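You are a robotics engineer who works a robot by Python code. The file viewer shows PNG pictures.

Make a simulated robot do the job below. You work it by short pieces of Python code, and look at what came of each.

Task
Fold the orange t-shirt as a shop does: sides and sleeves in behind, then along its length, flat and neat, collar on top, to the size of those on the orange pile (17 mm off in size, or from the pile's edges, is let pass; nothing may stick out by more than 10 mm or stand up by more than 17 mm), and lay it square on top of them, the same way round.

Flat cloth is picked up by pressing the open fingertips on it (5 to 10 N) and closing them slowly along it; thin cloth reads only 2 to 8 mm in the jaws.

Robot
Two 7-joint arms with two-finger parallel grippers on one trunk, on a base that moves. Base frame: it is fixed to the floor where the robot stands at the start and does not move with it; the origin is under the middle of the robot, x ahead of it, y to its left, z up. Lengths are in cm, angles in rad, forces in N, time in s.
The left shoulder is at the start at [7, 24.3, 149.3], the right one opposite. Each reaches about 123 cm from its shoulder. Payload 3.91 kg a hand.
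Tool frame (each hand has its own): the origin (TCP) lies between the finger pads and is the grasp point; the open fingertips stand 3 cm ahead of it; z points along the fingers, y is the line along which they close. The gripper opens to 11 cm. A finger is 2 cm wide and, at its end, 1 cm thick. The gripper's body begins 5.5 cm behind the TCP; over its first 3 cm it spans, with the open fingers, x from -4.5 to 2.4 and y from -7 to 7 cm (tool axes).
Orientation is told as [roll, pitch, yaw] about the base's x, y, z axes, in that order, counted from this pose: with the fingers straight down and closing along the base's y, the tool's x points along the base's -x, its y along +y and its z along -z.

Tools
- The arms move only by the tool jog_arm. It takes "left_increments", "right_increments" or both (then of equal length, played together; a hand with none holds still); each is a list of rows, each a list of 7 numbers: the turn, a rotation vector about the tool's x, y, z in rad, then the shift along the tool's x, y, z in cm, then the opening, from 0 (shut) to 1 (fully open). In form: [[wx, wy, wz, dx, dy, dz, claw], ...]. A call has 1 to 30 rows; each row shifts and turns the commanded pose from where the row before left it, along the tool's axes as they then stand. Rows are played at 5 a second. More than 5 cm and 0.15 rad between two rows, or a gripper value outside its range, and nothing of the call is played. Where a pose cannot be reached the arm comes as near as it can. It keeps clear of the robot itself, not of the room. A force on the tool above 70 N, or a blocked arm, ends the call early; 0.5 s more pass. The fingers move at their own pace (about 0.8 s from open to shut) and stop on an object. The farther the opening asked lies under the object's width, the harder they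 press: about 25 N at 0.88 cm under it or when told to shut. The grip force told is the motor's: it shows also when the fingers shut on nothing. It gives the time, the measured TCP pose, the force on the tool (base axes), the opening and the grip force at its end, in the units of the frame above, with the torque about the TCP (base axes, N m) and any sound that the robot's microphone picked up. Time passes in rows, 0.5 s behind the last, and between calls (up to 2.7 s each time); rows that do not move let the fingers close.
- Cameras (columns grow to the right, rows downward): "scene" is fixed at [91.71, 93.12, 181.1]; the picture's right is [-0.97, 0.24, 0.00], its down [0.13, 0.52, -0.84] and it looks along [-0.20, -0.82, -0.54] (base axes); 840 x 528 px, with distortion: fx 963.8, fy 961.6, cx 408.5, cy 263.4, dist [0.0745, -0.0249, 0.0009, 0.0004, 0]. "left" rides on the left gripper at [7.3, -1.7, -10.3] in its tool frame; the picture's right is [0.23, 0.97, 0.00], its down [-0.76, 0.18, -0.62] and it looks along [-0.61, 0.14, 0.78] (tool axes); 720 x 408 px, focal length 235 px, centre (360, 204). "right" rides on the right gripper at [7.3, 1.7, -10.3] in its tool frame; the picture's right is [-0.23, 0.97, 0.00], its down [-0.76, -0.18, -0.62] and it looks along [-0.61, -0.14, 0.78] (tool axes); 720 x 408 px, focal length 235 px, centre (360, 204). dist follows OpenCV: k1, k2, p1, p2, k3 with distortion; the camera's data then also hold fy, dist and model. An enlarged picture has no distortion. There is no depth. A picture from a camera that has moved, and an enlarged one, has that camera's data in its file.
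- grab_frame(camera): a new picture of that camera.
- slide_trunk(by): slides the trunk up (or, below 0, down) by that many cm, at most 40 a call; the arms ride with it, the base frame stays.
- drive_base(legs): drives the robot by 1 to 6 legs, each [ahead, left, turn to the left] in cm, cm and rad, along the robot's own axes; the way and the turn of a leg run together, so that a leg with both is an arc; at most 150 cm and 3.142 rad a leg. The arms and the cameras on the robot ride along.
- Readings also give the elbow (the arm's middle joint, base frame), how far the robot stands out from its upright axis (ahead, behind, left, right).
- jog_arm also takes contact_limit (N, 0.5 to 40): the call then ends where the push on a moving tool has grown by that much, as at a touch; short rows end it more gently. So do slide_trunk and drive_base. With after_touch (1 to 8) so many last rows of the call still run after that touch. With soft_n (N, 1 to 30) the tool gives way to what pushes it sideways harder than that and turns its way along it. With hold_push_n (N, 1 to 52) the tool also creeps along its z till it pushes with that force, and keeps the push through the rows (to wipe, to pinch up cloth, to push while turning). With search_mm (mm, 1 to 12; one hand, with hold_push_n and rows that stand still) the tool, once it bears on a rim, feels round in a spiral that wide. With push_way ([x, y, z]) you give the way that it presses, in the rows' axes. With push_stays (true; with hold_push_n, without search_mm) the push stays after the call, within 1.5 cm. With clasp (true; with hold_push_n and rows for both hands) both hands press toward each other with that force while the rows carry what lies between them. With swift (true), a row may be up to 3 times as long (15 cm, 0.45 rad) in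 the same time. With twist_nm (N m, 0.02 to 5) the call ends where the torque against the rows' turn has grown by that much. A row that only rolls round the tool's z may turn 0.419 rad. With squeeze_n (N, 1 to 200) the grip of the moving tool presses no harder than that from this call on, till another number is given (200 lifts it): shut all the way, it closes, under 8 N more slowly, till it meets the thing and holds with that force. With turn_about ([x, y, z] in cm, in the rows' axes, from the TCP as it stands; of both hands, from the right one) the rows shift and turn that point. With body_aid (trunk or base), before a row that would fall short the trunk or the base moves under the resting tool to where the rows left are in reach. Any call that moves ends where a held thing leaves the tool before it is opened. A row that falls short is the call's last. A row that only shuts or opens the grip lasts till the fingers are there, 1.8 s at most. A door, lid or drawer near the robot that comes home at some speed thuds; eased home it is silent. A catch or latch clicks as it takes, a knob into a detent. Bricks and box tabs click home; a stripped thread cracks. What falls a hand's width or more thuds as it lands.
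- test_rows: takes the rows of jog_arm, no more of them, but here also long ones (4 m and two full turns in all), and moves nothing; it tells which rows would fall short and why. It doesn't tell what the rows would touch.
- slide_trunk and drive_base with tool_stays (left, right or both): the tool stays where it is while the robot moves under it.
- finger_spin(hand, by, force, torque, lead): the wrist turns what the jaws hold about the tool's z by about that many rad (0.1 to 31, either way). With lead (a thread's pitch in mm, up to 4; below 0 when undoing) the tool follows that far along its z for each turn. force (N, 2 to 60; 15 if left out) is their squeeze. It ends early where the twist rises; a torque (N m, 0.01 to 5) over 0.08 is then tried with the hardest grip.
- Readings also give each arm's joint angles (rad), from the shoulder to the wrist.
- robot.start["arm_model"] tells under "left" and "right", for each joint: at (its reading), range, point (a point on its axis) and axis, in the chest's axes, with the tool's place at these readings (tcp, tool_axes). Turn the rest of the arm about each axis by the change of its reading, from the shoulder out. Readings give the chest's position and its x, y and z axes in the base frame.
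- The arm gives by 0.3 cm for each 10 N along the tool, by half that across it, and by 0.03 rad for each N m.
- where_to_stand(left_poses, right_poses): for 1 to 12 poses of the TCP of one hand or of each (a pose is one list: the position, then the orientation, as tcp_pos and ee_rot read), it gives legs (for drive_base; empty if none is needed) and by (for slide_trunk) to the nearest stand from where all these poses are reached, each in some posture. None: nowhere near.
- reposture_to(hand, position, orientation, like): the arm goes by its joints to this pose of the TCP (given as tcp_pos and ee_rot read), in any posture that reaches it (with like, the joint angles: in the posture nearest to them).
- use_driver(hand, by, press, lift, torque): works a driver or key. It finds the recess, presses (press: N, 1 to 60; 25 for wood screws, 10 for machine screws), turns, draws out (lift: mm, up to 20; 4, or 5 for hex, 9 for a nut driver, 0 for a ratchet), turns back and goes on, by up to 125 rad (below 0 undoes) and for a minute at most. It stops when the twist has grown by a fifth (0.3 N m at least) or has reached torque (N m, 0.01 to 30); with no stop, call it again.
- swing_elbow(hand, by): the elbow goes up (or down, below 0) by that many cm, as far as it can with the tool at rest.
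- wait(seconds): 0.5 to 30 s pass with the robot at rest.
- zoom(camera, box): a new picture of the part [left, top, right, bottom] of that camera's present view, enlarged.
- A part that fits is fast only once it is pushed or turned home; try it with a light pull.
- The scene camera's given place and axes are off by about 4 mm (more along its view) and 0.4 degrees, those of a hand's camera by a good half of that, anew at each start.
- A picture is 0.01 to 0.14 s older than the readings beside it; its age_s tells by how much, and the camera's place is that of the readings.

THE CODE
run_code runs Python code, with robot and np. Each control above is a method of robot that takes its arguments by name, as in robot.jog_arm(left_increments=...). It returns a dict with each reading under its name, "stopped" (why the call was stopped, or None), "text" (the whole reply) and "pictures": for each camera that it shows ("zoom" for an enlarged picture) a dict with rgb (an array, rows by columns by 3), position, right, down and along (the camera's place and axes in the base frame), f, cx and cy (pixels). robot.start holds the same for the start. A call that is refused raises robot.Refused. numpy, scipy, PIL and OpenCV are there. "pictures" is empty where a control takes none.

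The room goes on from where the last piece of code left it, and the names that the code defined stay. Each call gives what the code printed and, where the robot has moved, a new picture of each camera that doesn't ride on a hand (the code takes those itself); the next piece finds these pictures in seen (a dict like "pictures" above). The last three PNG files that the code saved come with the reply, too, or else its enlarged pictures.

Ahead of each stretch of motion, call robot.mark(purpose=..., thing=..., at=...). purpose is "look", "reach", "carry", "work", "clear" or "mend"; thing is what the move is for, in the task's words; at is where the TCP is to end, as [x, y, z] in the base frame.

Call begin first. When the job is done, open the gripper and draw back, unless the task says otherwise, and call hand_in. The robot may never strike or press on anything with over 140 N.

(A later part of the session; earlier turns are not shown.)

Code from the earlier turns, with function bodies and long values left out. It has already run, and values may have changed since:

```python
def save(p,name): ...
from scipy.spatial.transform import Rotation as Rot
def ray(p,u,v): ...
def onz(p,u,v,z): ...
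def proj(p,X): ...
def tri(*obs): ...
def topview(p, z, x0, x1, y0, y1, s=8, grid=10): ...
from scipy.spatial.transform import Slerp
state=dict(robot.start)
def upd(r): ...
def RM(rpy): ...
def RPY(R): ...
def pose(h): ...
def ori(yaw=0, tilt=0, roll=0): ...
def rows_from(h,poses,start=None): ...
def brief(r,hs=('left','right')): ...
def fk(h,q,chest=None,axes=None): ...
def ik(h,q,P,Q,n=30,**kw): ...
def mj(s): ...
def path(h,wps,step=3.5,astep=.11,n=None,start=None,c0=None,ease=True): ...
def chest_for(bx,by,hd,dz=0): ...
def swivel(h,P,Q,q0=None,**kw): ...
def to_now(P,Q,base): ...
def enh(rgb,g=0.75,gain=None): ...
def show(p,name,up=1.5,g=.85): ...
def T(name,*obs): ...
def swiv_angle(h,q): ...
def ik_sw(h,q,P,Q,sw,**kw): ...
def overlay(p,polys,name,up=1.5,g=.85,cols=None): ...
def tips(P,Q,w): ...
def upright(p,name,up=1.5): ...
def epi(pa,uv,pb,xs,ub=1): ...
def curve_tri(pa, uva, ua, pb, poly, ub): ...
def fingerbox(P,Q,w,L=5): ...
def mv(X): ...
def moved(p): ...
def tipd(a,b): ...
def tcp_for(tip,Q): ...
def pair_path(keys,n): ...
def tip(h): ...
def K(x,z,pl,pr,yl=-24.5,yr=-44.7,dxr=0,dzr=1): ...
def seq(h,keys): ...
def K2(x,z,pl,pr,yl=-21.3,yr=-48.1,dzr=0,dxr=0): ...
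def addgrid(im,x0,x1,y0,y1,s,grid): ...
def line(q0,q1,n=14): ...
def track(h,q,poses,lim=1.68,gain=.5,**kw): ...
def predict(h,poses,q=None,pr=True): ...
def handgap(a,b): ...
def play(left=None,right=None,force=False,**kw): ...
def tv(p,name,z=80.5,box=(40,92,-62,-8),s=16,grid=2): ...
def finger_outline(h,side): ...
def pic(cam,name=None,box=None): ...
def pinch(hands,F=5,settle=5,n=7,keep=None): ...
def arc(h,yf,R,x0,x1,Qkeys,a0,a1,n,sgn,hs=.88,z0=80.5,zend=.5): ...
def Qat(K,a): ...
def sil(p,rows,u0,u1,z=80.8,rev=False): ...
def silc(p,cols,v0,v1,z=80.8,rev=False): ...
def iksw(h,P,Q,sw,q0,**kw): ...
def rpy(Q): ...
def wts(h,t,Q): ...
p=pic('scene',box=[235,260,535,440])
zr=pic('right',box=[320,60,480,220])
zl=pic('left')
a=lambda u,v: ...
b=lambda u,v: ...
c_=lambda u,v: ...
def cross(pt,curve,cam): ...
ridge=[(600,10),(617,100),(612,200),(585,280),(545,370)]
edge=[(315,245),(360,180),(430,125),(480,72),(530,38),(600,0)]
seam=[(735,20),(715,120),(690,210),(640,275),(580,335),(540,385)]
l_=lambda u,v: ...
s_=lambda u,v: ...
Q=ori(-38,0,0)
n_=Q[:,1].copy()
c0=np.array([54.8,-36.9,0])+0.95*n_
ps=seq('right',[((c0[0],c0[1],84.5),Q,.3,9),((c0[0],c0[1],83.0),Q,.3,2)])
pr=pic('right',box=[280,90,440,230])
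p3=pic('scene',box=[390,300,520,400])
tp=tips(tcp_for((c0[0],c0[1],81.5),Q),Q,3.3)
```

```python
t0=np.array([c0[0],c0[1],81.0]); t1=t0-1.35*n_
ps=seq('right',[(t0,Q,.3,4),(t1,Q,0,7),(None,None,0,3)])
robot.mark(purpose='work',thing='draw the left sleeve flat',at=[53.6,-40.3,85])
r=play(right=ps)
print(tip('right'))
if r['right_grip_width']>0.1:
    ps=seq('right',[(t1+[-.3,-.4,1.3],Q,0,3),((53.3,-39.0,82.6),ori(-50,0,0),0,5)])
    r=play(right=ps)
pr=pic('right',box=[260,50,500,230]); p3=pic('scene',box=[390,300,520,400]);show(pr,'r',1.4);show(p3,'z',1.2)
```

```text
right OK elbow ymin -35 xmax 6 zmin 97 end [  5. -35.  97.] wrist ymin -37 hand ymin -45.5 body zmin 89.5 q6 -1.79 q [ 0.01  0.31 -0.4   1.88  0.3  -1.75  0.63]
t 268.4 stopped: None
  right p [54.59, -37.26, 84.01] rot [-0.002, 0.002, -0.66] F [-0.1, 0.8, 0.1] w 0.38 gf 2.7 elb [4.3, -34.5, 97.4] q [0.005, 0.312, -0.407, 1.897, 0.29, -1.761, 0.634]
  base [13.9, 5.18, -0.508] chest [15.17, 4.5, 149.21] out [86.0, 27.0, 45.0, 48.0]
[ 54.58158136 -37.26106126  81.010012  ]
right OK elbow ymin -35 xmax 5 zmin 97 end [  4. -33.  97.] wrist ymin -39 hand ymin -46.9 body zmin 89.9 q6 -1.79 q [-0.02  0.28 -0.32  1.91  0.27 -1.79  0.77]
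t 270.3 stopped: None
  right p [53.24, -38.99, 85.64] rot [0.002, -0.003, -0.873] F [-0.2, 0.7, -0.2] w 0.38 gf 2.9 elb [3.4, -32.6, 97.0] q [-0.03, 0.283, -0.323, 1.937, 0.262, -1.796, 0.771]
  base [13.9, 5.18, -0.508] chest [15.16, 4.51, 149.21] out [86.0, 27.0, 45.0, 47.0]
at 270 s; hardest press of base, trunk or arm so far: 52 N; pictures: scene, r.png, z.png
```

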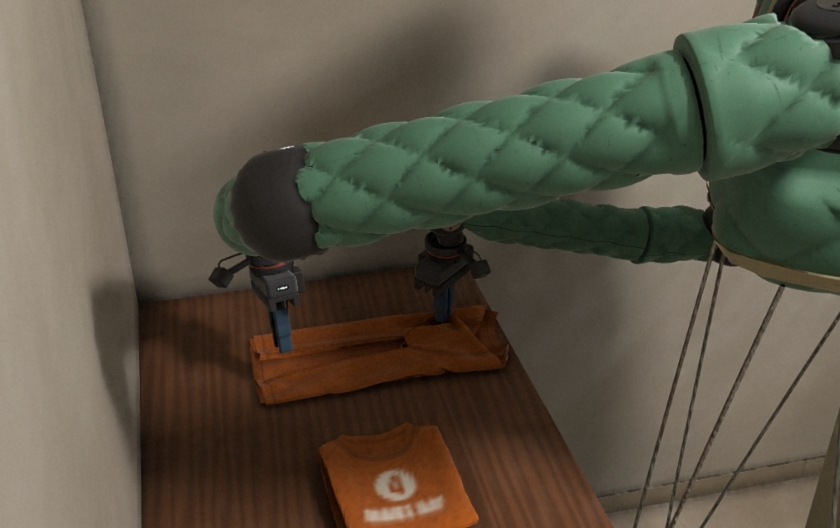

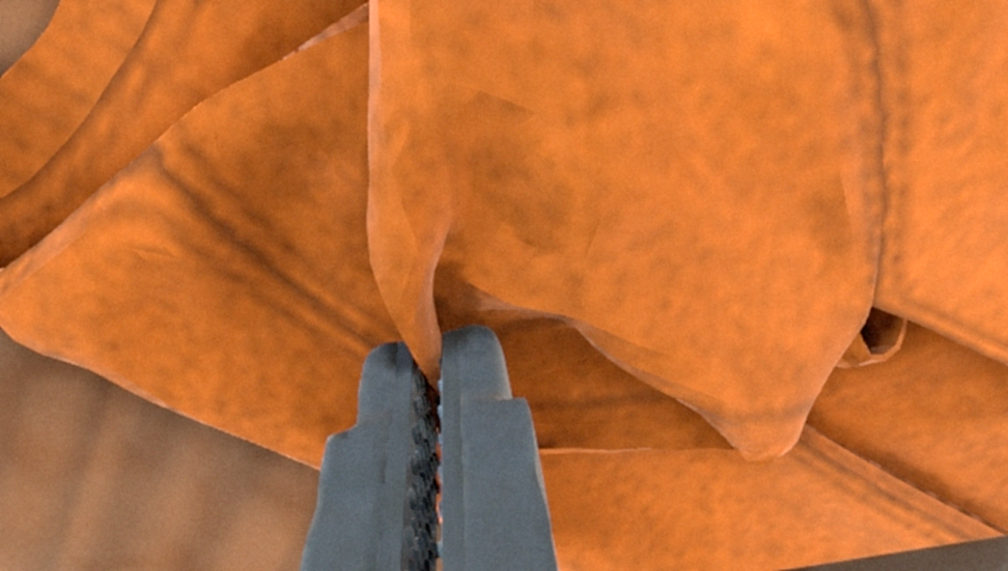

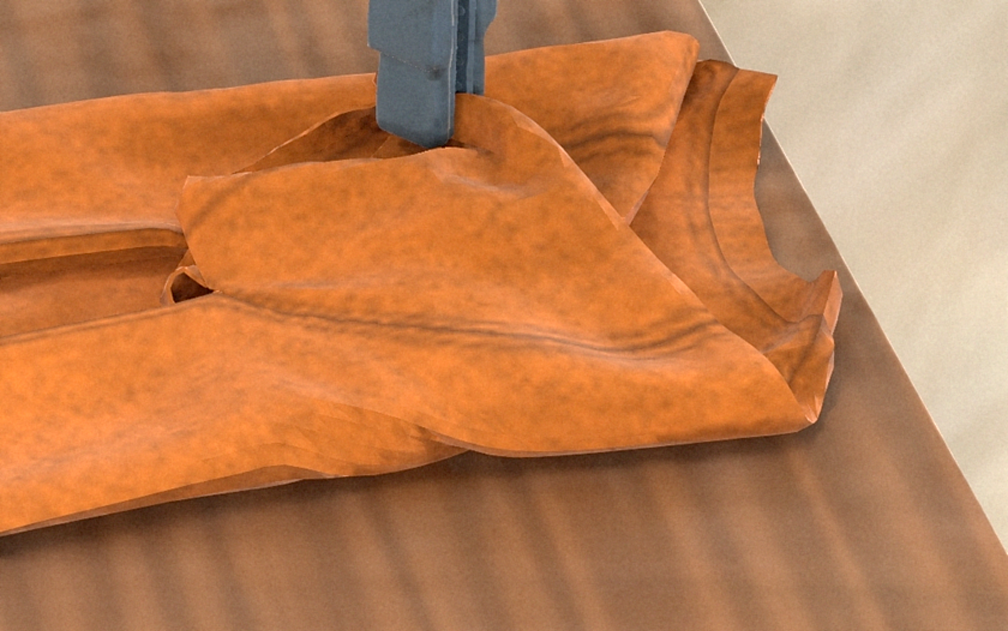

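```python
p=pic('scene',box=[235,260,535,440]); show(p,'s',1.3); tv(p,'t',z=80.6)
pr=pic('right'); show(pr,'r',1.5)
```

```text
at 270 s; hardest press of base, trunk or arm so far: 52 N; pictures: s.png, t.png, r.png
```

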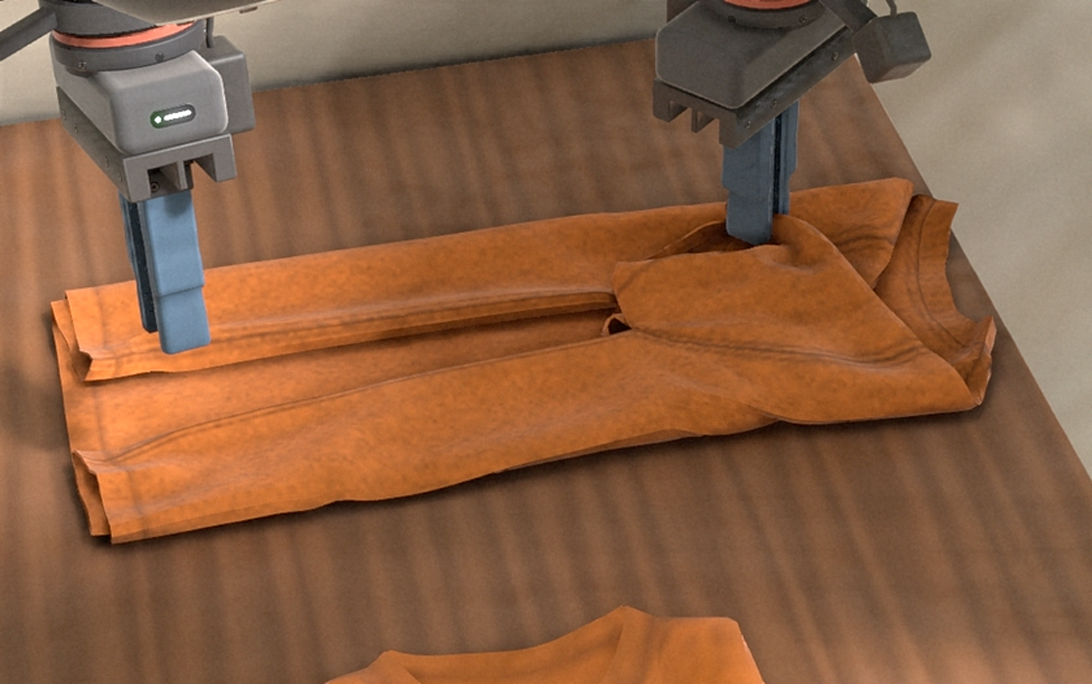

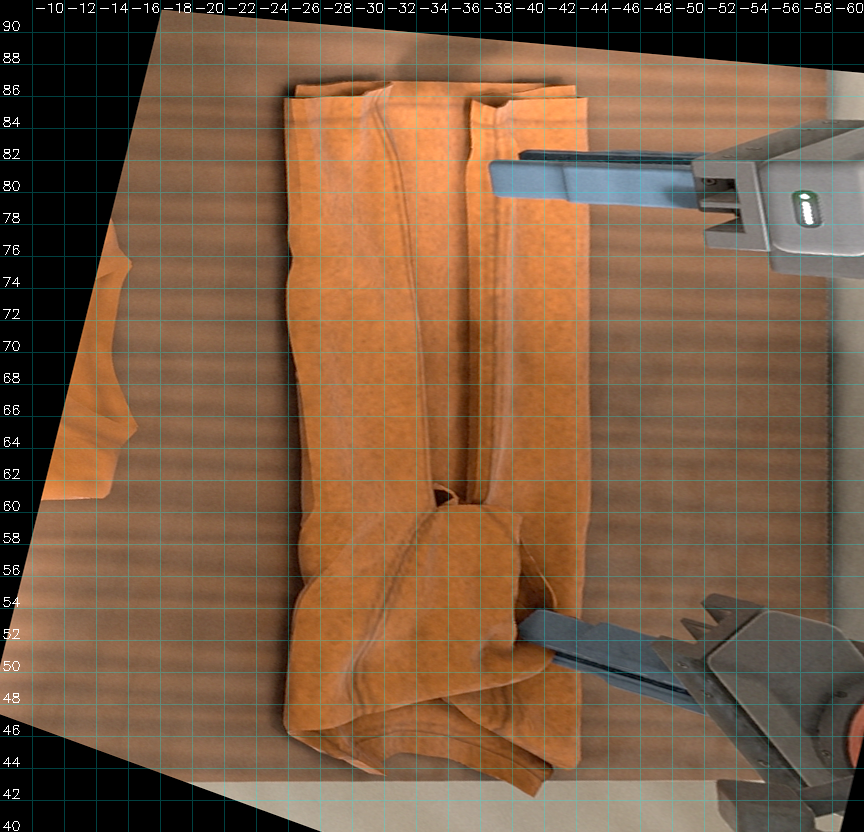

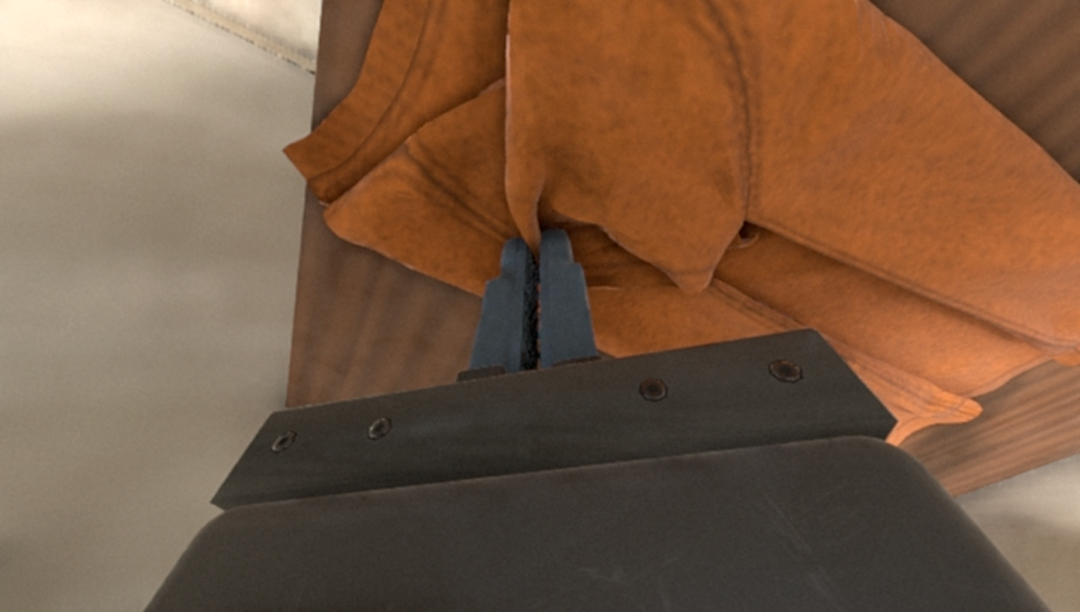

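```python
tr=tip('right');Q=pose('right')[1]
ps=seq('right',[((53.4,-39.2,81.6),ori(-52,0,0),0,3),(None,None,.2,3),((53.4,-39.4,84.5),None,.22,3),((56,-39.5,88),ori(-30,0,0),.25,4)])
robot.mark(purpose='clear',thing='left sleeve',at=[float(v) for v in ps[-1][0]])
r=play(right=ps)
p=pic('scene',box=[235,260,535,440]); show(p,'s',1.3)
pr=pic('right'); p3=pic('scene',box=[390,300,520,400]);show(pr,'r',1.5);show(p3,'z',1.2)
print(swiv_angle('right',state['right_joint angles']))
```

```text
right OK elbow ymin -45 xmax 7 zmin 97 end [  7. -45. 101.] wrist ymin -40 hand ymin -47.8 body zmin 90.1 q6 -1.82 q [ 0.15  0.47 -0.53  1.95  0.5  -1.81  0.66]
t 273.7 stopped: None
  right p [56.01, -39.46, 91.02] rot [-0.002, 0.0, -0.522] F [-0.6, 0.5, 0.4] w 2.78 gf 0.1 elb [6.7, -38.2, 98.5] q [0.08, 0.353, -0.401, 1.97, 0.368, -1.878, 0.534]
  base [13.9, 5.18, -0.508] chest [15.19, 4.46, 149.21] out [86.0, 27.0, 45.0, 50.0]
-26.268248280981165
at 274 s; hardest press of base, trunk or arm so far: 52 N; pictures: scene, s.png, r.png, z.png
```

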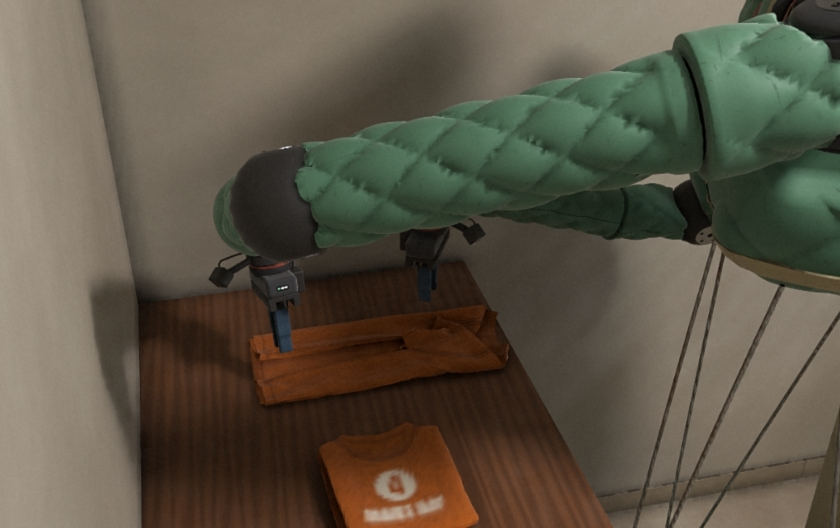

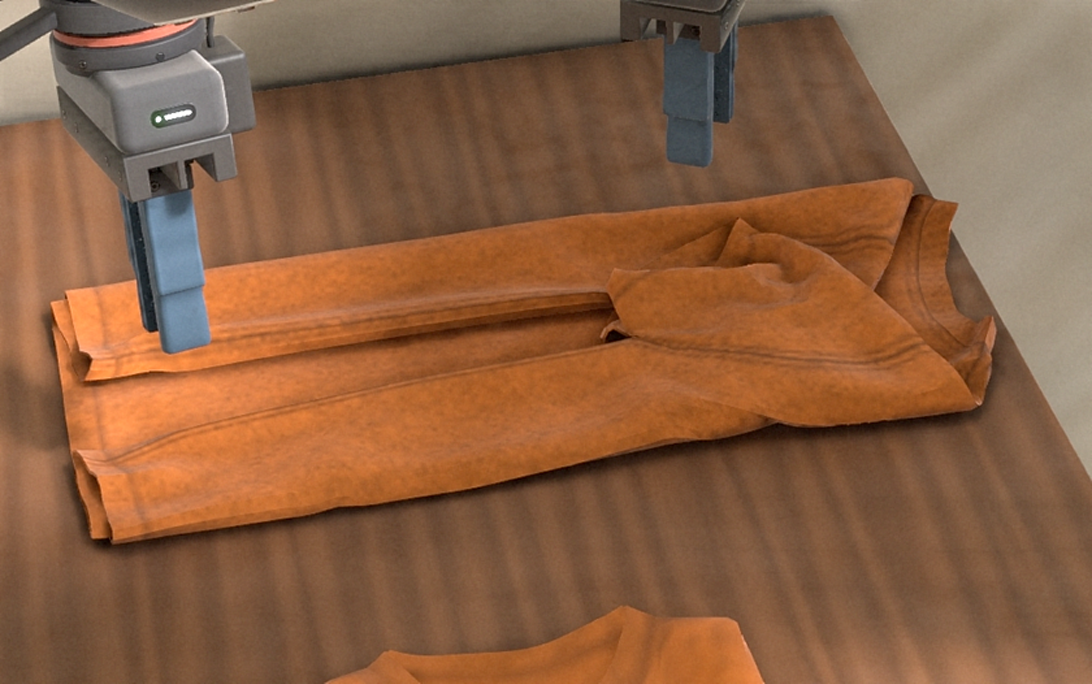

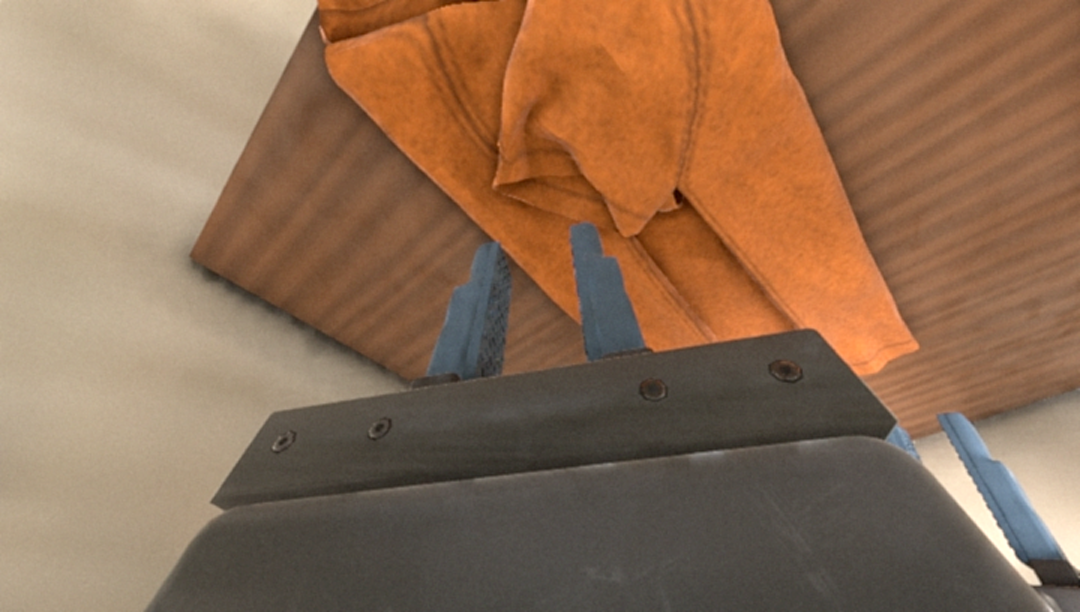

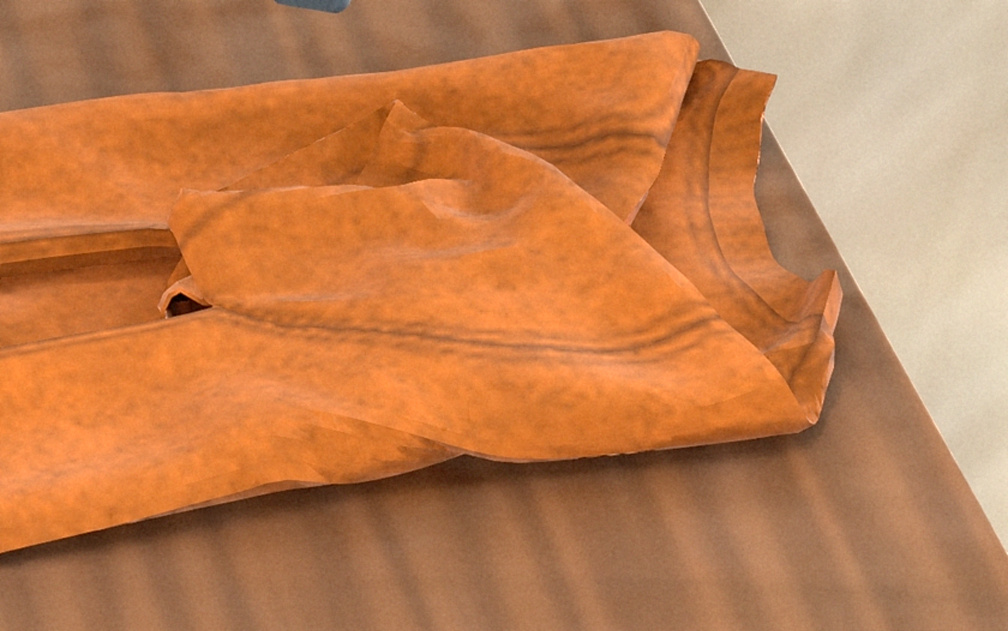

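```python
a=lambda u,v:(p3,u/1.2,v/1.2); c_=lambda u,v:(pr,u/1.5,v/1.5)
T('top corner',a(398,100),c_(494,187)); T('lower corner',a(181,190),c_(630,235)); T('armpit',a(213,307),c_(678,189)); T('A corner',a(696,38),c_(326,47))
for uv in [(470,182),(400,184),(320,186),(250,190)]: print('ridge',cross(a(*uv),[(530,120),(550,137),(575,158),(590,185),(607,203),(622,234)],c_))
for uv in [(440,128),(500,142),(560,173),(630,225)]: print('edge',cross(a(*uv),[(494,187),(499,130),(503,80),(512,50),(528,0)],c_))
for uv in [(600,352),(500,348),(400,335),(300,325)]: print('seam',cross(a(*uv),[(685,0),(697,40),(700,80),(692,130),(680,185)],c_))
tv(p,'t',z=80.6)
zr=pic('right',box=[290,20,530,200]); show(zr,'zr',1.4)
```

```text
top corner [ 53.8 -40.8  82.2] [0.2 0.2]
lower corner [ 60.8 -36.9  83. ] [0.1 0.1]
armpit [ 60.9 -33.5  81.7] [0.24 0.24]
A corner [ 44.6 -41.8  82. ] [0.11 0.11]
ridge (array([ 52.7, -37.2,  81.7]), np.float64(0.25))
ridge (array([ 54.6, -36.9,  82. ]), np.float64(0.0))
ridge (array([ 56.9, -36.9,  82.4]), np.float64(0.01))
ridge (array([ 58.8, -36.9,  82.6]), np.float64(0.0))
edge (array([ 52.7, -39.4,  81.9]), np.float64(0.01))
edge (array([ 51.5, -37.7,  82.4]), np.float64(0.01))
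edge (array([ 50.4, -35.7,  82.6]), np.float64(0.01))
edge (array([ 49.3, -34.1,  81.8]), np.float64(0.42))
seam (array([ 52.7, -29. ,  82.1]), np.float64(1.43))
seam (array([ 54. , -29.4,  82. ]), np.float64(0.11))
seam (array([ 56.4, -30.1,  82.3]), np.float64(0.01))
seam (array([ 58.8, -31.6,  81.9]), np.float64(0.01))
at 274 s; hardest press of base, trunk or arm so far: 52 N; pictures: t.png, zr.png
```

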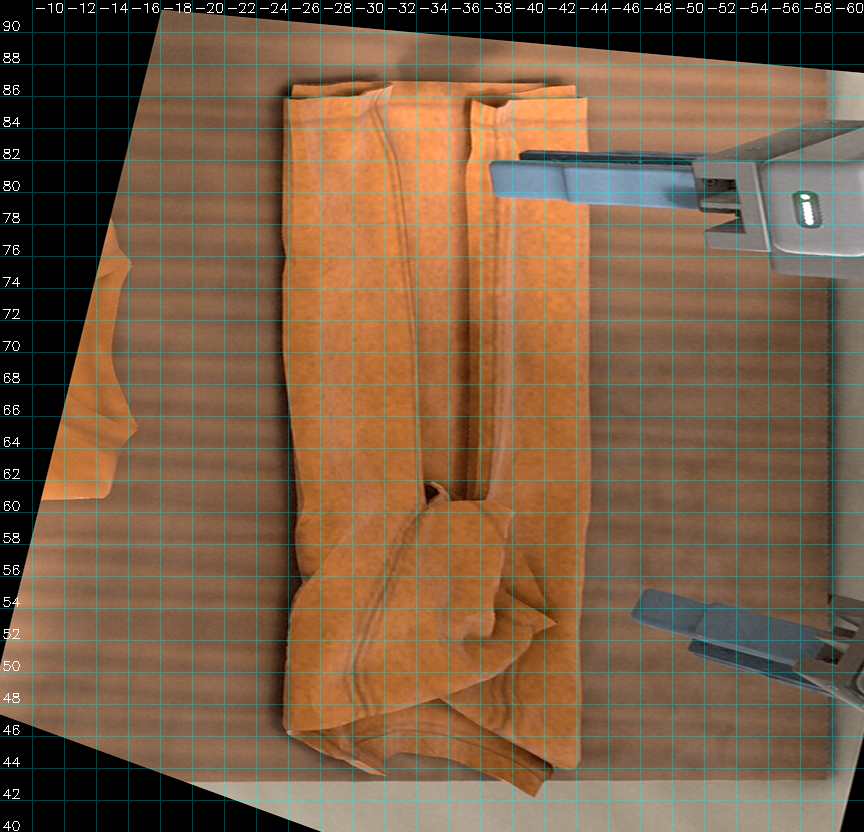

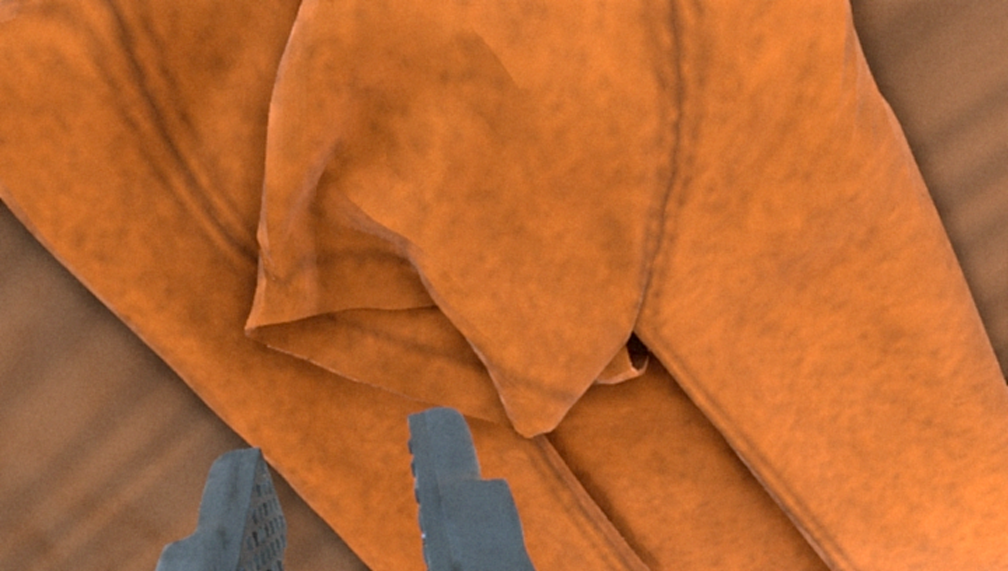

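```python
for uv in [(326,47),(326,70),(380,125),(450,198),(510,260),(578,322)]: print(onz(pr,uv[0]/1.5,uv[1]/1.5,81.0).round(1),onz(pr,uv[0]/1.5,uv[1]/1.5,80.4).round(1))
print(pr['position'])
def lin(t,Q,keys):
    out=[]
    for t2,Q2,n in keys:
        t2=np.array(t2,float);sl=Slerp([0,1],Rot.from_matrix(np.array([Q,Q2])))
        for s in np.arange(1,n+1)/n:
            Qs=sl(s).as_matrix();out.append((tcp_for(t+(t2-t)*s,Qs),Qs,0))
        t,Q=t2,Q2
    return out
def sim(h,q,t,Q,keys):
    t=np.array(t,float)
    for k in keys:
        ps=lin(t,Q,[k]);qs=track(h,q,ps,1.8,9);E=np.array([fk(h,x)[2][3] for x in qs]);q=qs[-1];t=np.array(k[0],float);Q=k[1]
        print('  ',t,'sw %.0f'%swiv_angle(h,q),'Emin y %.0f'%E[:,1].min(),'E',E[-1].round(),q.round(2),'err %.1f'%np.linalg.norm(fk(h,q)[0]-ps[-1][0]))
    return q
qR=np.array(state['right_joint angles'])
print('no swing');sim('right',qR,tip('right'),pose('right')[1],[((72,-40,86),ori(10,0,0),10),((85,-41.5,84),ori(90,0,0),14)])
for sw in (-35,-20,-5):
    Q=ori(90,0,0);t=(85,-41.5,80.4);q,e=iksw('right',tcp_for(t,Q),Q,sw,qR);print('start',sw,e)
    sim('right',q,t,Q,[((80,-41.5,86),ori(90,0,-15),5),((65,-41.5,95),ori(90,0,-35),8),((46,-41.5,83),ori(90,0,-40),10),((43,-41.5,81),ori(90,0,-40),3),((60,-41.5,103),ori(90,0,-15),10),((63.5,-15,108),ori(0,0,10),15),((63.5,6,106),ori(0,0,10),8),((63.5,-10,85),ori(0,0,42),10)])
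```

```text
[ 44.4 -42.2  81. ] [ 44.3 -42.4  80.4]
[ 44.9 -43.   81. ] [ 44.7 -43.3  80.4]
[ 47.9 -43.2  81. ] [ 47.8 -43.5  80.4]
[ 52.8 -43.7  81. ] [ 52.9 -44.   80.4]
[ 58.2 -44.2  81. ] [ 58.4 -44.5  80.4]
[ 65.5 -44.3  81. ] [ 66.  -44.6  80.4]
[ 50.58 -34.33 101.25]
no swing
   [ 72. -40.  86.] sw -39 Emin y -47 E [ 22. -47. 105.] [ 0.46  0.37 -0.72  1.59  0.57 -1.7  -0.  ] err 0.0
   [ 85.  -41.5  84. ] sw -54 Emin y -49 E [ 36. -49. 113.] [ 0.78  0.3  -1.04  1.19  0.8  -1.48 -1.36] err 0.0
start -35 1.2741078824534915e-12
   [ 80.  -41.5  86. ] sw -36 Emin y -45 E [ 24. -45. 104.] [ 0.47  0.32 -0.67  1.51  0.5  -1.44 -1.47] err 0.0
   [ 65.  -41.5  95. ] sw -42 Emin y -48 E [  4. -48. 104.] [ 0.14  0.57 -0.51  2.04  0.48 -1.22 -1.39] err 0.0
   [ 46.  -41.5  83. ] sw -59 Emin y -48 E [-17. -46. 110.] [-0.32  0.74 -0.4   2.09  0.38 -0.75 -1.39] err 0.0
   [ 43.  -41.5  81. ] sw -64 Emin y -46 E [-19. -45. 111.] [-0.39  0.76 -0.38  2.07  0.36 -0.68 -1.39] err 0.0
   [ 60.  -41.5 103. ] sw -44 Emin y -53 E [  9. -53. 107.] [ 0.29  0.6  -0.53  2.14  0.66 -1.73 -1.3 ] err 0.0
   [ 63.5 -15.  108. ] sw -54 Emin y -59 E [ 31. -54. 114.] [ 0.77  0.43 -1.14  2.1   1.06 -1.79  0.92] err 0.0
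   [ 63.5   6.  106. ] sw -48 Emin y -52 E [ 41. -40. 111.] [ 0.77  0.1  -1.34  2.    0.92 -1.8   1.17] err 0.0
   [ 63.5 -10.   85. ] sw -52 Emin y -50 E [ 20. -50. 106.] [ 0.49  0.46 -1.15  1.74  1.29 -1.17  0.42] err 0.0
start -20 3.5276958012798865e-14
   [ 80.  -41.5  86. ] sw -20 Emin y -36 E [ 25. -36. 100.] [ 0.37  0.16 -0.43  1.51  0.32 -1.52 -1.65] err 0.0
   [ 65.  -41.5  95. ] sw -24 Emin y -37 E [  5. -36.  98.] [ 0.03  0.33 -0.28  2.04  0.4  -1.34 -1.65] err 0.0
   [ 46.  -41.5  83. ] sw -40 Emin y -36 E [-17. -32. 104.] [-0.42  0.47 -0.15  2.09  0.49 -0.88 -1.78] err 0.0
   [ 43.  -41.5  81. ] sw -44 Emin y -32 E [-20. -32. 105.] [-0.48  0.49 -0.14  2.07  0.51 -0.81 -1.8 ] err 0.0
   [ 60.  -41.5 103. ] sw -34 Emin y -47 E [  9. -47. 103.] [ 0.22  0.48 -0.4   2.14  0.56 -1.82 -1.43] err 0.0
   [ 63.5 -15.  108. ] sw -54 Emin y -59 E [ 31. -54. 114.] [ 0.77  0.43 -1.14  2.1   1.06 -1.79  0.92] err 0.0
   [ 63.5   6.  106. ] sw -48 Emin y -52 E [ 41. -40. 111.] [ 0.77  0.1  -1.34  2.    0.92 -1.8   1.17] err 0.0
   [ 63.5 -10.   85. ] sw -52 Emin y -50 E [ 20. -50. 106.] [ 0.49  0.46 -1.15  1.74  1.29 -1.17  0.42] err 0.0
start -5 4.0664779149959926e-14
   [ 80.  -41.5  86. ] sw -4 Emin y -29 E [ 27. -28.  99.] [ 0.31 -0.01 -0.22  1.51  0.13 -1.56 -1.84] err 0.0
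   [ 65.  -41.5  95. ] sw -6 Emin y -27 E [  9. -24.  95.] [-0.02  0.08 -0.09  2.04  0.3  -1.43 -1.91] err 0.0
   [ 46.  -41.5  83. ] sw -20 Emin y -24 E [-13. -19. 100.] [-0.44  0.19  0.04  2.09  0.52 -1.03 -2.11] err 0.0
   [ 43.  -41.5  81. ] sw -24 Emin y -19 E [-16. -19. 101.] [-0.49  0.2   0.06  2.07  0.56 -0.97 -2.14] err 0.0
   [ 60.  -41.5 103. ] sw -24 Emin y -40 E [ 11. -40.  99.] [ 0.17  0.34 -0.29  2.14  0.46 -1.9  -1.56] err 0.0
   [ 63.5 -15.  108. ] sw -54 Emin y -59 E [ 31. -54. 114.] [ 0.77  0.43 -1.14  2.1   1.06 -1.79  0.92] err 0.0
   [ 63.5   6.  106. ] sw -48 Emin y -52 E [ 41. -40. 111.] [ 0.77  0.1  -1.34  2.    0.92 -1.8   1.17] err 0.0
   [ 63.5 -10.   85. ] sw -52 Emin y -50 E [ 20. -50. 106.] [ 0.49  0.46 -1.15  1.74  1.29 -1.17  0.42] err 0.0
at 274 s; hardest press of base, trunk or arm so far: 52 N; pictures: none, as the robot has not moved
```

```python
psL=path('left',[(tcp_for((85,-26.0,85),ori(-90,0,0)),ori(-90,0,0),.28)],n=18)
psR=path('right',[(tcp_for((70,-39.5,87),ori(0,14,0)),ori(0,14,0),.28),(tcp_for((82,-41,85.5),ori(45,4,0)),ori(45,4,0),.28)],n=18)
print(handgap(psL,psR)); predict('left',psL); predict('right',psR)
robot.mark(purpose='reach',thing='hem corners of the orange t-shirt',at=[85,-41.3,83.4])
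r=play(left=psL,right=psR)
if r:
    r=upd(robot.swing_elbow(hand='right',by=-9)); brief(r,['right']); print(swiv_angle('right',state['right_joint angles']))
pl=pic('left');pr=pic('right');show(pl,'l');show(pr,'r')
```

```text
3.3677537505587036
left OK elbow ymin 8 xmax 83 zmin 132 end [ 83.  18. 132.] wrist ymin -35 hand ymin -40.8 body zmin 93.5 q6 -1.31 q [ 1.24  0.44 -1.9   1.43  1.3  -1.08  0.04]
right OK elbow ymin -47 xmax 31 zmin 100 end [ 31. -47. 109.] wrist ymin -42 hand ymin -51.3 body zmin 93.8 q6 -1.83 q [ 0.64  0.31 -0.83  1.33  0.69 -1.55 -0.63]
left OK elbow ymin 8 xmax 83 zmin 132 end [ 83.  18. 132.] wrist ymin -35 hand ymin -40.8 body zmin 93.5 q6 -1.31 q [ 1.24  0.44 -1.9   1.43  1.3  -1.08  0.04]
right OK elbow ymin -47 xmax 31 zmin 100 end [ 31. -47. 109.] wrist ymin -42 hand ymin -51.3 body zmin 93.8 q6 -1.83 q [ 0.64  0.31 -0.83  1.33  0.69 -1.55 -0.63]
t 278.4 stopped: None
  left p [85.14, -26.04, 87.86] rot [-0.002, -0.002, -1.573] F [-0.9, 0.1, -0.1] w 3.05 gf 0.1 elb [83.2, 18.3, 132.0] q [1.243, 0.457, -1.897, 1.463, 1.286, -1.079, 0.061]
  right p [81.92, -41.25, 88.44] rot [0.002, -0.075, 0.784] F [0.0, 0.4, 0.2] w 3.07 gf 0.1 elb [30.1, -46.8, 107.8] q [0.609, 0.3, -0.787, 1.368, 0.656, -1.574, -0.639]
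  base [13.9, 5.18, -0.508] chest [15.54, 4.49, 149.18] out [88.0, 27.0, 54.0, 48.0]
t 279.6 stopped: None
  right p [81.95, -41.11, 88.5] rot [0.002, -0.073, 0.784] F [0.1, 0.5, 0.6] w 3.07 gf 0.0 elb [31.0, -33.6, 102.0] q [0.449, 0.052, -0.37, 1.367, 0.267, -1.717, -0.922]
  base [13.9, 5.17, -0.508] chest [15.55, 4.68, 149.18] out [88.0, 27.0, 55.0, 34.0]
-13.474373872504568
at 280 s; hardest press of base, trunk or arm so far: 52 N; pictures: scene, l.png, r.png
```

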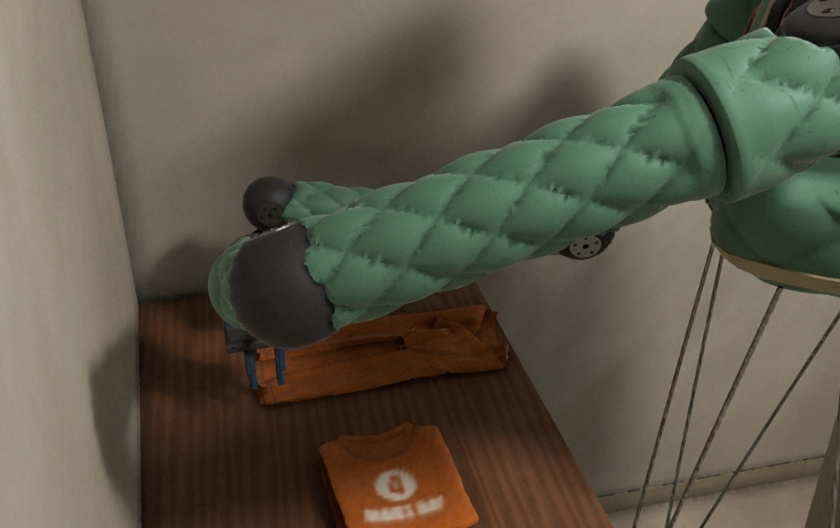

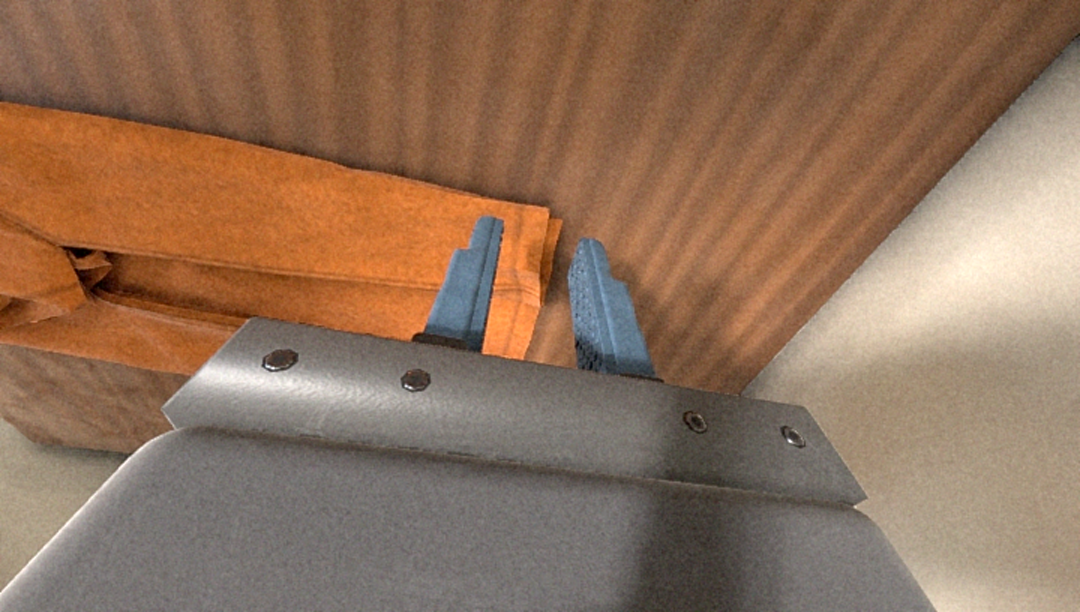

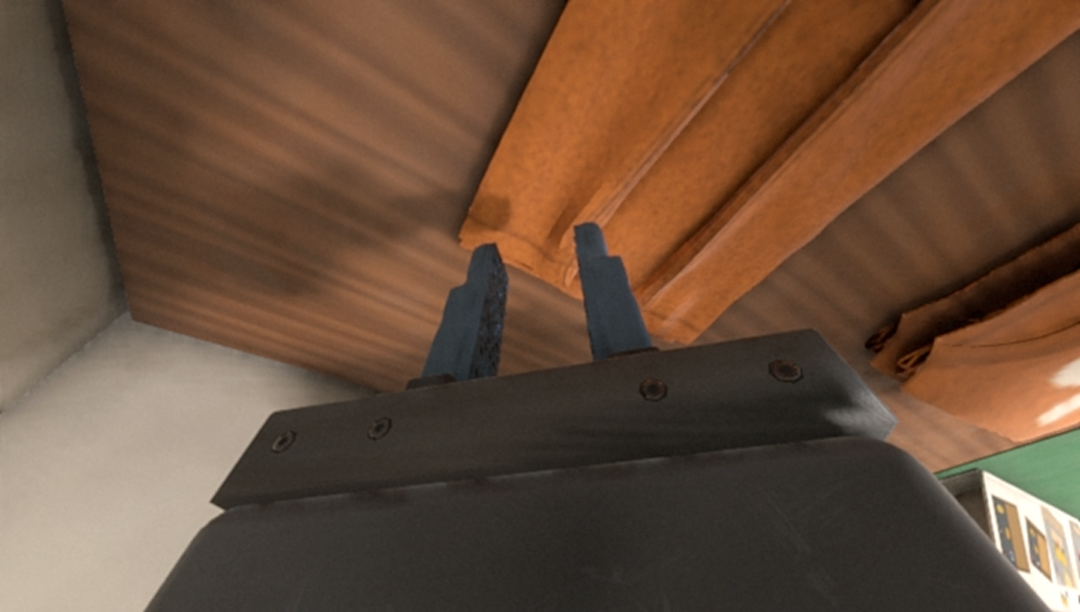

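```python
QL=ori(-90,0,-9);QR=ori(90,0,9)
tL=np.array([85.6,-27.6,81.9]);tR=np.array([85.5,-41.6,81.9])
psL=seq('left',[(tL+[0,0,1.2],QL,.28,8),(tL,QL,.28,2)]);psR=seq('right',[(tR+[0,0,1.2],QR,.28,8),(tR,QR,.28,2)])
r=play(left=psL,right=psR)
pl=pic('left',box=[260,80,460,230]);pr=pic('right',box=[260,80,460,230])
overlay(pl,tips(tcp_for(tL-[0,0,1.45],QL),QL,3.08),'o1');overlay(pr,tips(tcp_for(tR-[0,0,1.45],QR),QR,3.08),'o2')
```

```text
left OK elbow ymin 15 xmax 83 zmin 128 end [ 82.  15. 128.] wrist ymin -28 hand ymin -32.1 body zmin 89.2 q6 -1.11 q [ 1.17  0.39 -1.84  1.26  1.49 -1.1  -0.16]
right OK elbow ymin -38 xmax 39 zmin 103 end [ 39. -38. 108.] wrist ymin -42 hand ymin -52.6 body zmin 89.2 q6 -1.73 q [ 0.66  0.07 -0.61  1.01  0.4  -1.7  -1.62]
t 282.7 stopped: None
  left p [85.97, -27.68, 84.96] rot [-0.159, 0.002, -1.573] F [-0.7, 0.2, -0.2] w 3.05 gf 0.1 elb [81.9, 16.0, 129.1] q [1.187, 0.405, -1.847, 1.299, 1.48, -1.091, -0.136]
  right p [85.84, -41.86, 84.85] rot [0.157, 0.002, 1.567] F [0.4, 0.3, -0.2] w 3.07 gf 0.0 elb [37.9, -38.5, 107.9] q [0.646, 0.084, -0.616, 1.058, 0.405, -1.721, -1.595]
  base [13.9, 5.18, -0.508] chest [15.62, 4.53, 149.12] out [94.0, 27.0, 52.0, 36.0]
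at 283 s; hardest press of base, trunk or arm so far: 52 N; pictures: scene, o1.png, o2.png
```

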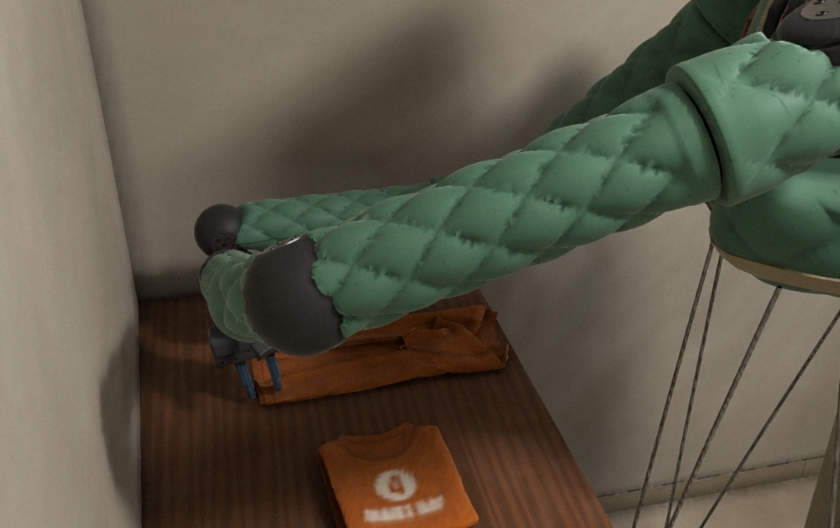

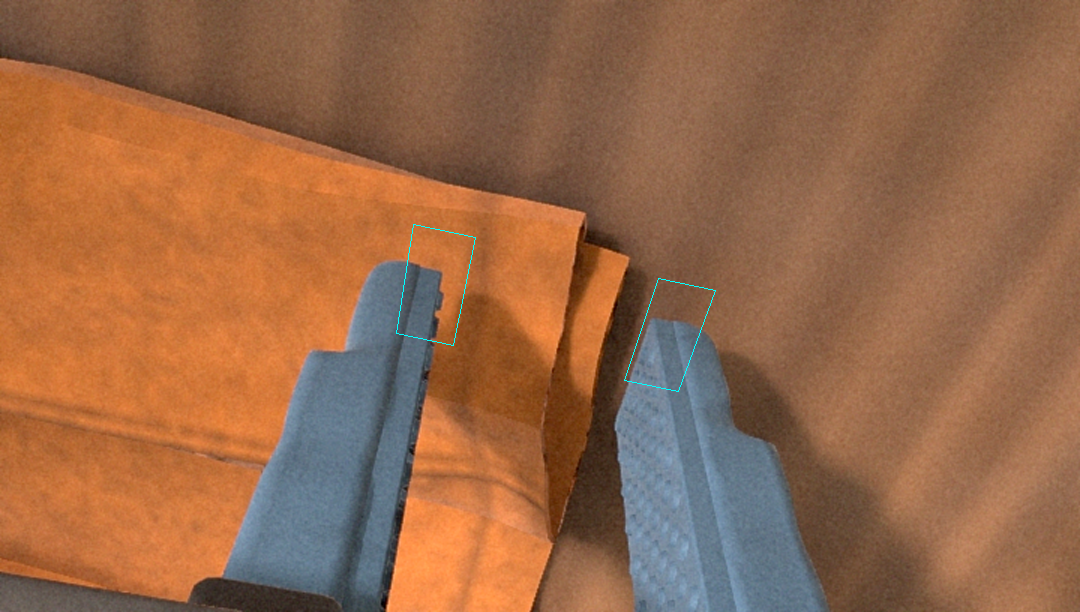

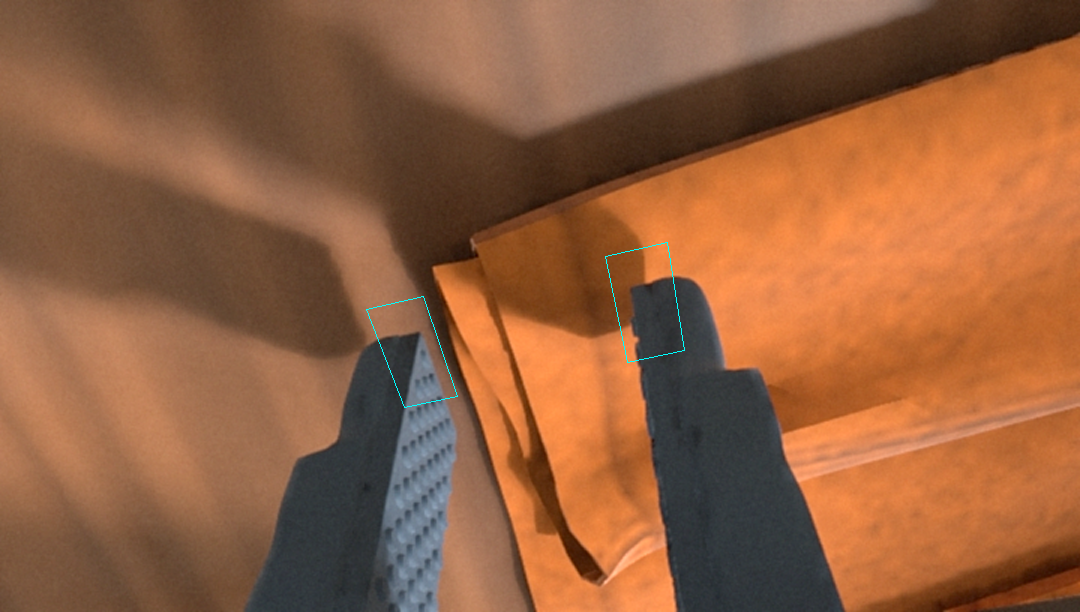

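```python
psL=seq('left',[((85.45,-27.6,80.75),QL,.3,3)]);psR=seq('right',[((85.4,-41.5,80.75),QR,.3,3)])
r=play(left=psL,right=psR)
robot.mark(purpose='work',thing='pinch the hem and fold the t-shirt along its length',at=[43.5,-41.6,85])
r=pinch(['left','right'],F=6,settle=5,n=8,keep={'left':1,'right':-1})
pl=pic('left',box=[260,80,460,230]);pr=pic('right',box=[260,80,460,230]);show(pl,'l');show(pr,'r')
```

```text
left OK elbow ymin 15 xmax 82 zmin 128 end [ 82.  15. 128.] wrist ymin -28 hand ymin -32.2 body zmin 88.1 q6 -1.09 q [ 1.17  0.38 -1.85  1.24  1.49 -1.08 -0.16]
right OK elbow ymin -38 xmax 39 zmin 108 end [ 39. -38. 108.] wrist ymin -42 hand ymin -51.7 body zmin 88.1 q6 -1.70 q [ 0.66  0.07 -0.62  1.    0.41 -1.68 -1.61]
t 284.2 stopped: None
  left p [85.97, -27.58, 83.66] rot [-0.154, 0.0, -1.573] F [-0.9, 0.0, 0.1] w 3.36 gf 0.1 elb [81.5, 15.8, 128.3] q [1.171, 0.4, -1.847, 1.279, 1.468, -1.077, -0.143]
  right p [85.86, -41.46, 83.73] rot [0.159, 0.002, 1.567] F [-0.2, 0.4, -0.2] w 3.38 gf 0.1 elb [38.0, -38.1, 107.8] q [0.644, 0.077, -0.621, 1.035, 0.401, -1.702, -1.595]
  base [13.9, 5.18, -0.508] chest [15.62, 4.54, 149.12] out [94.0, 27.0, 52.0, 36.0]
t 288.2 stopped: None
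  left p [87.28, -27.67, 83.33] rot [-0.159, 0.002, -1.569] F [-2.8, 0.2, 7.7] w 0.34 gf 24.5 elb [81.2, 15.4, 127.8] q [1.161, 0.389, -1.829, 1.23, 1.485, -1.087, -0.185]
  right p [87.24, -41.52, 83.32] rot [0.157, 0.002, 1.576] F [-1.5, 0.5, 6.7] w 0.36 gf 24.6 elb [39.7, -37.6, 108.8] q [0.675, 0.054, -0.627, 0.963, 0.401, -1.67, -1.616]
  base [13.9, 5.18, -0.508] chest [15.41, 4.62, 149.13] out [95.0, 27.0, 51.0, 34.0]
[array([ 86.8 , -27.66,  80.37]), array([ 86.77, -41.53,  80.36])]
at 289 s; hardest press of base, trunk or arm so far: 52 N; pictures: scene, l.png, r.png
```

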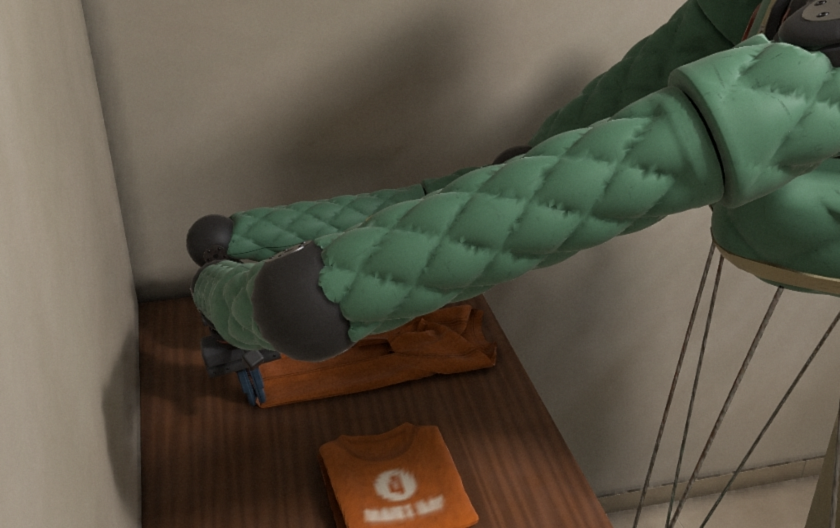

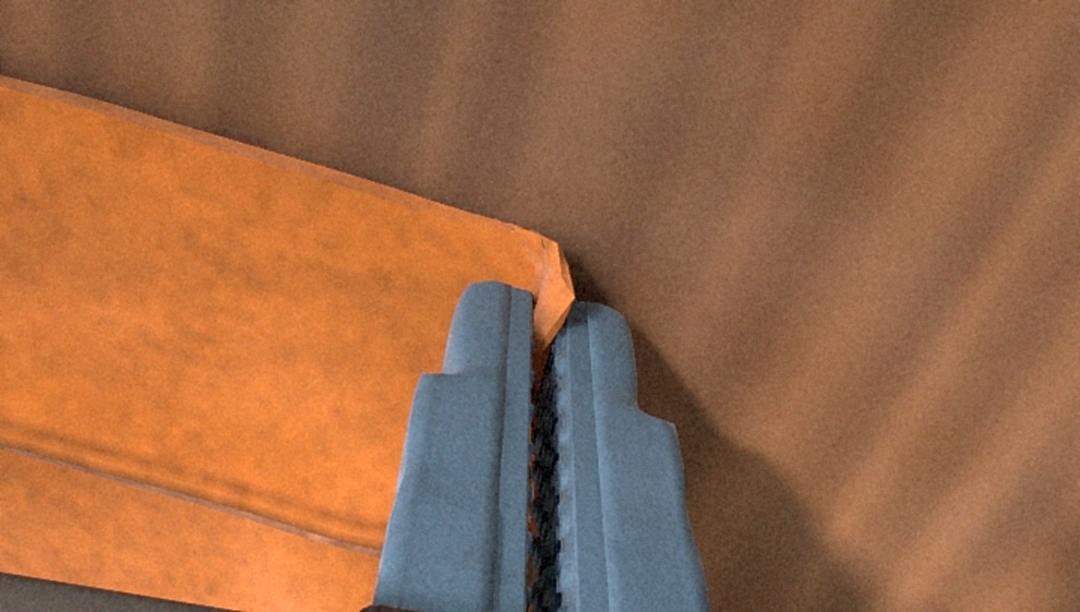

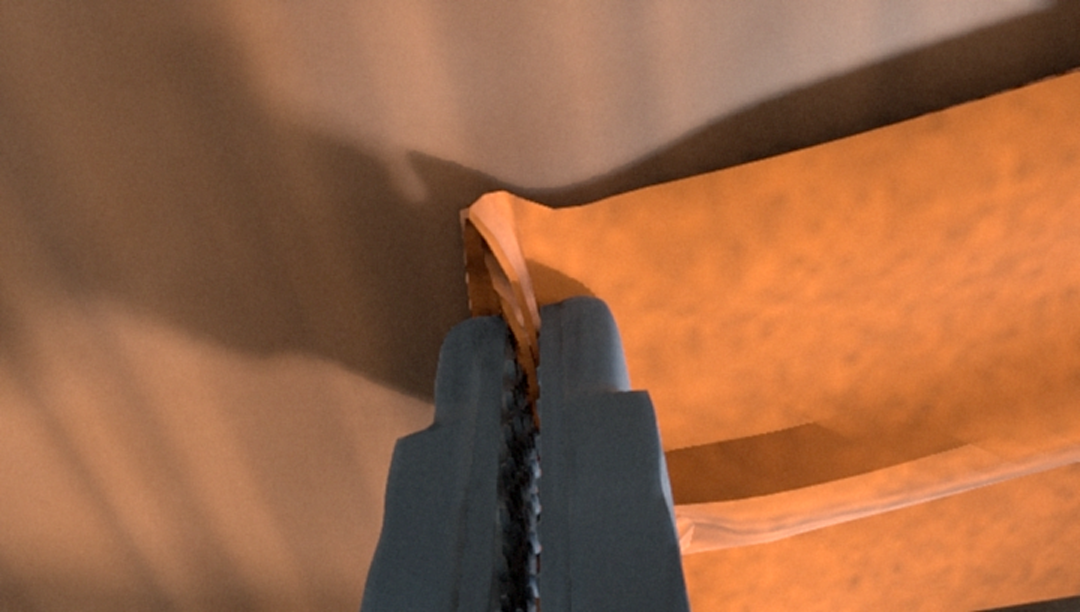

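```python
p=pic('scene',box=[235,260,535,440]); show(p,'s',1.3); tv(p,'t',z=80.6)
pl=pic('left');show(pl,'l')
```

```text
at 289 s; hardest press of base, trunk or arm so far: 52 N; pictures: s.png, t.png, l.png
```

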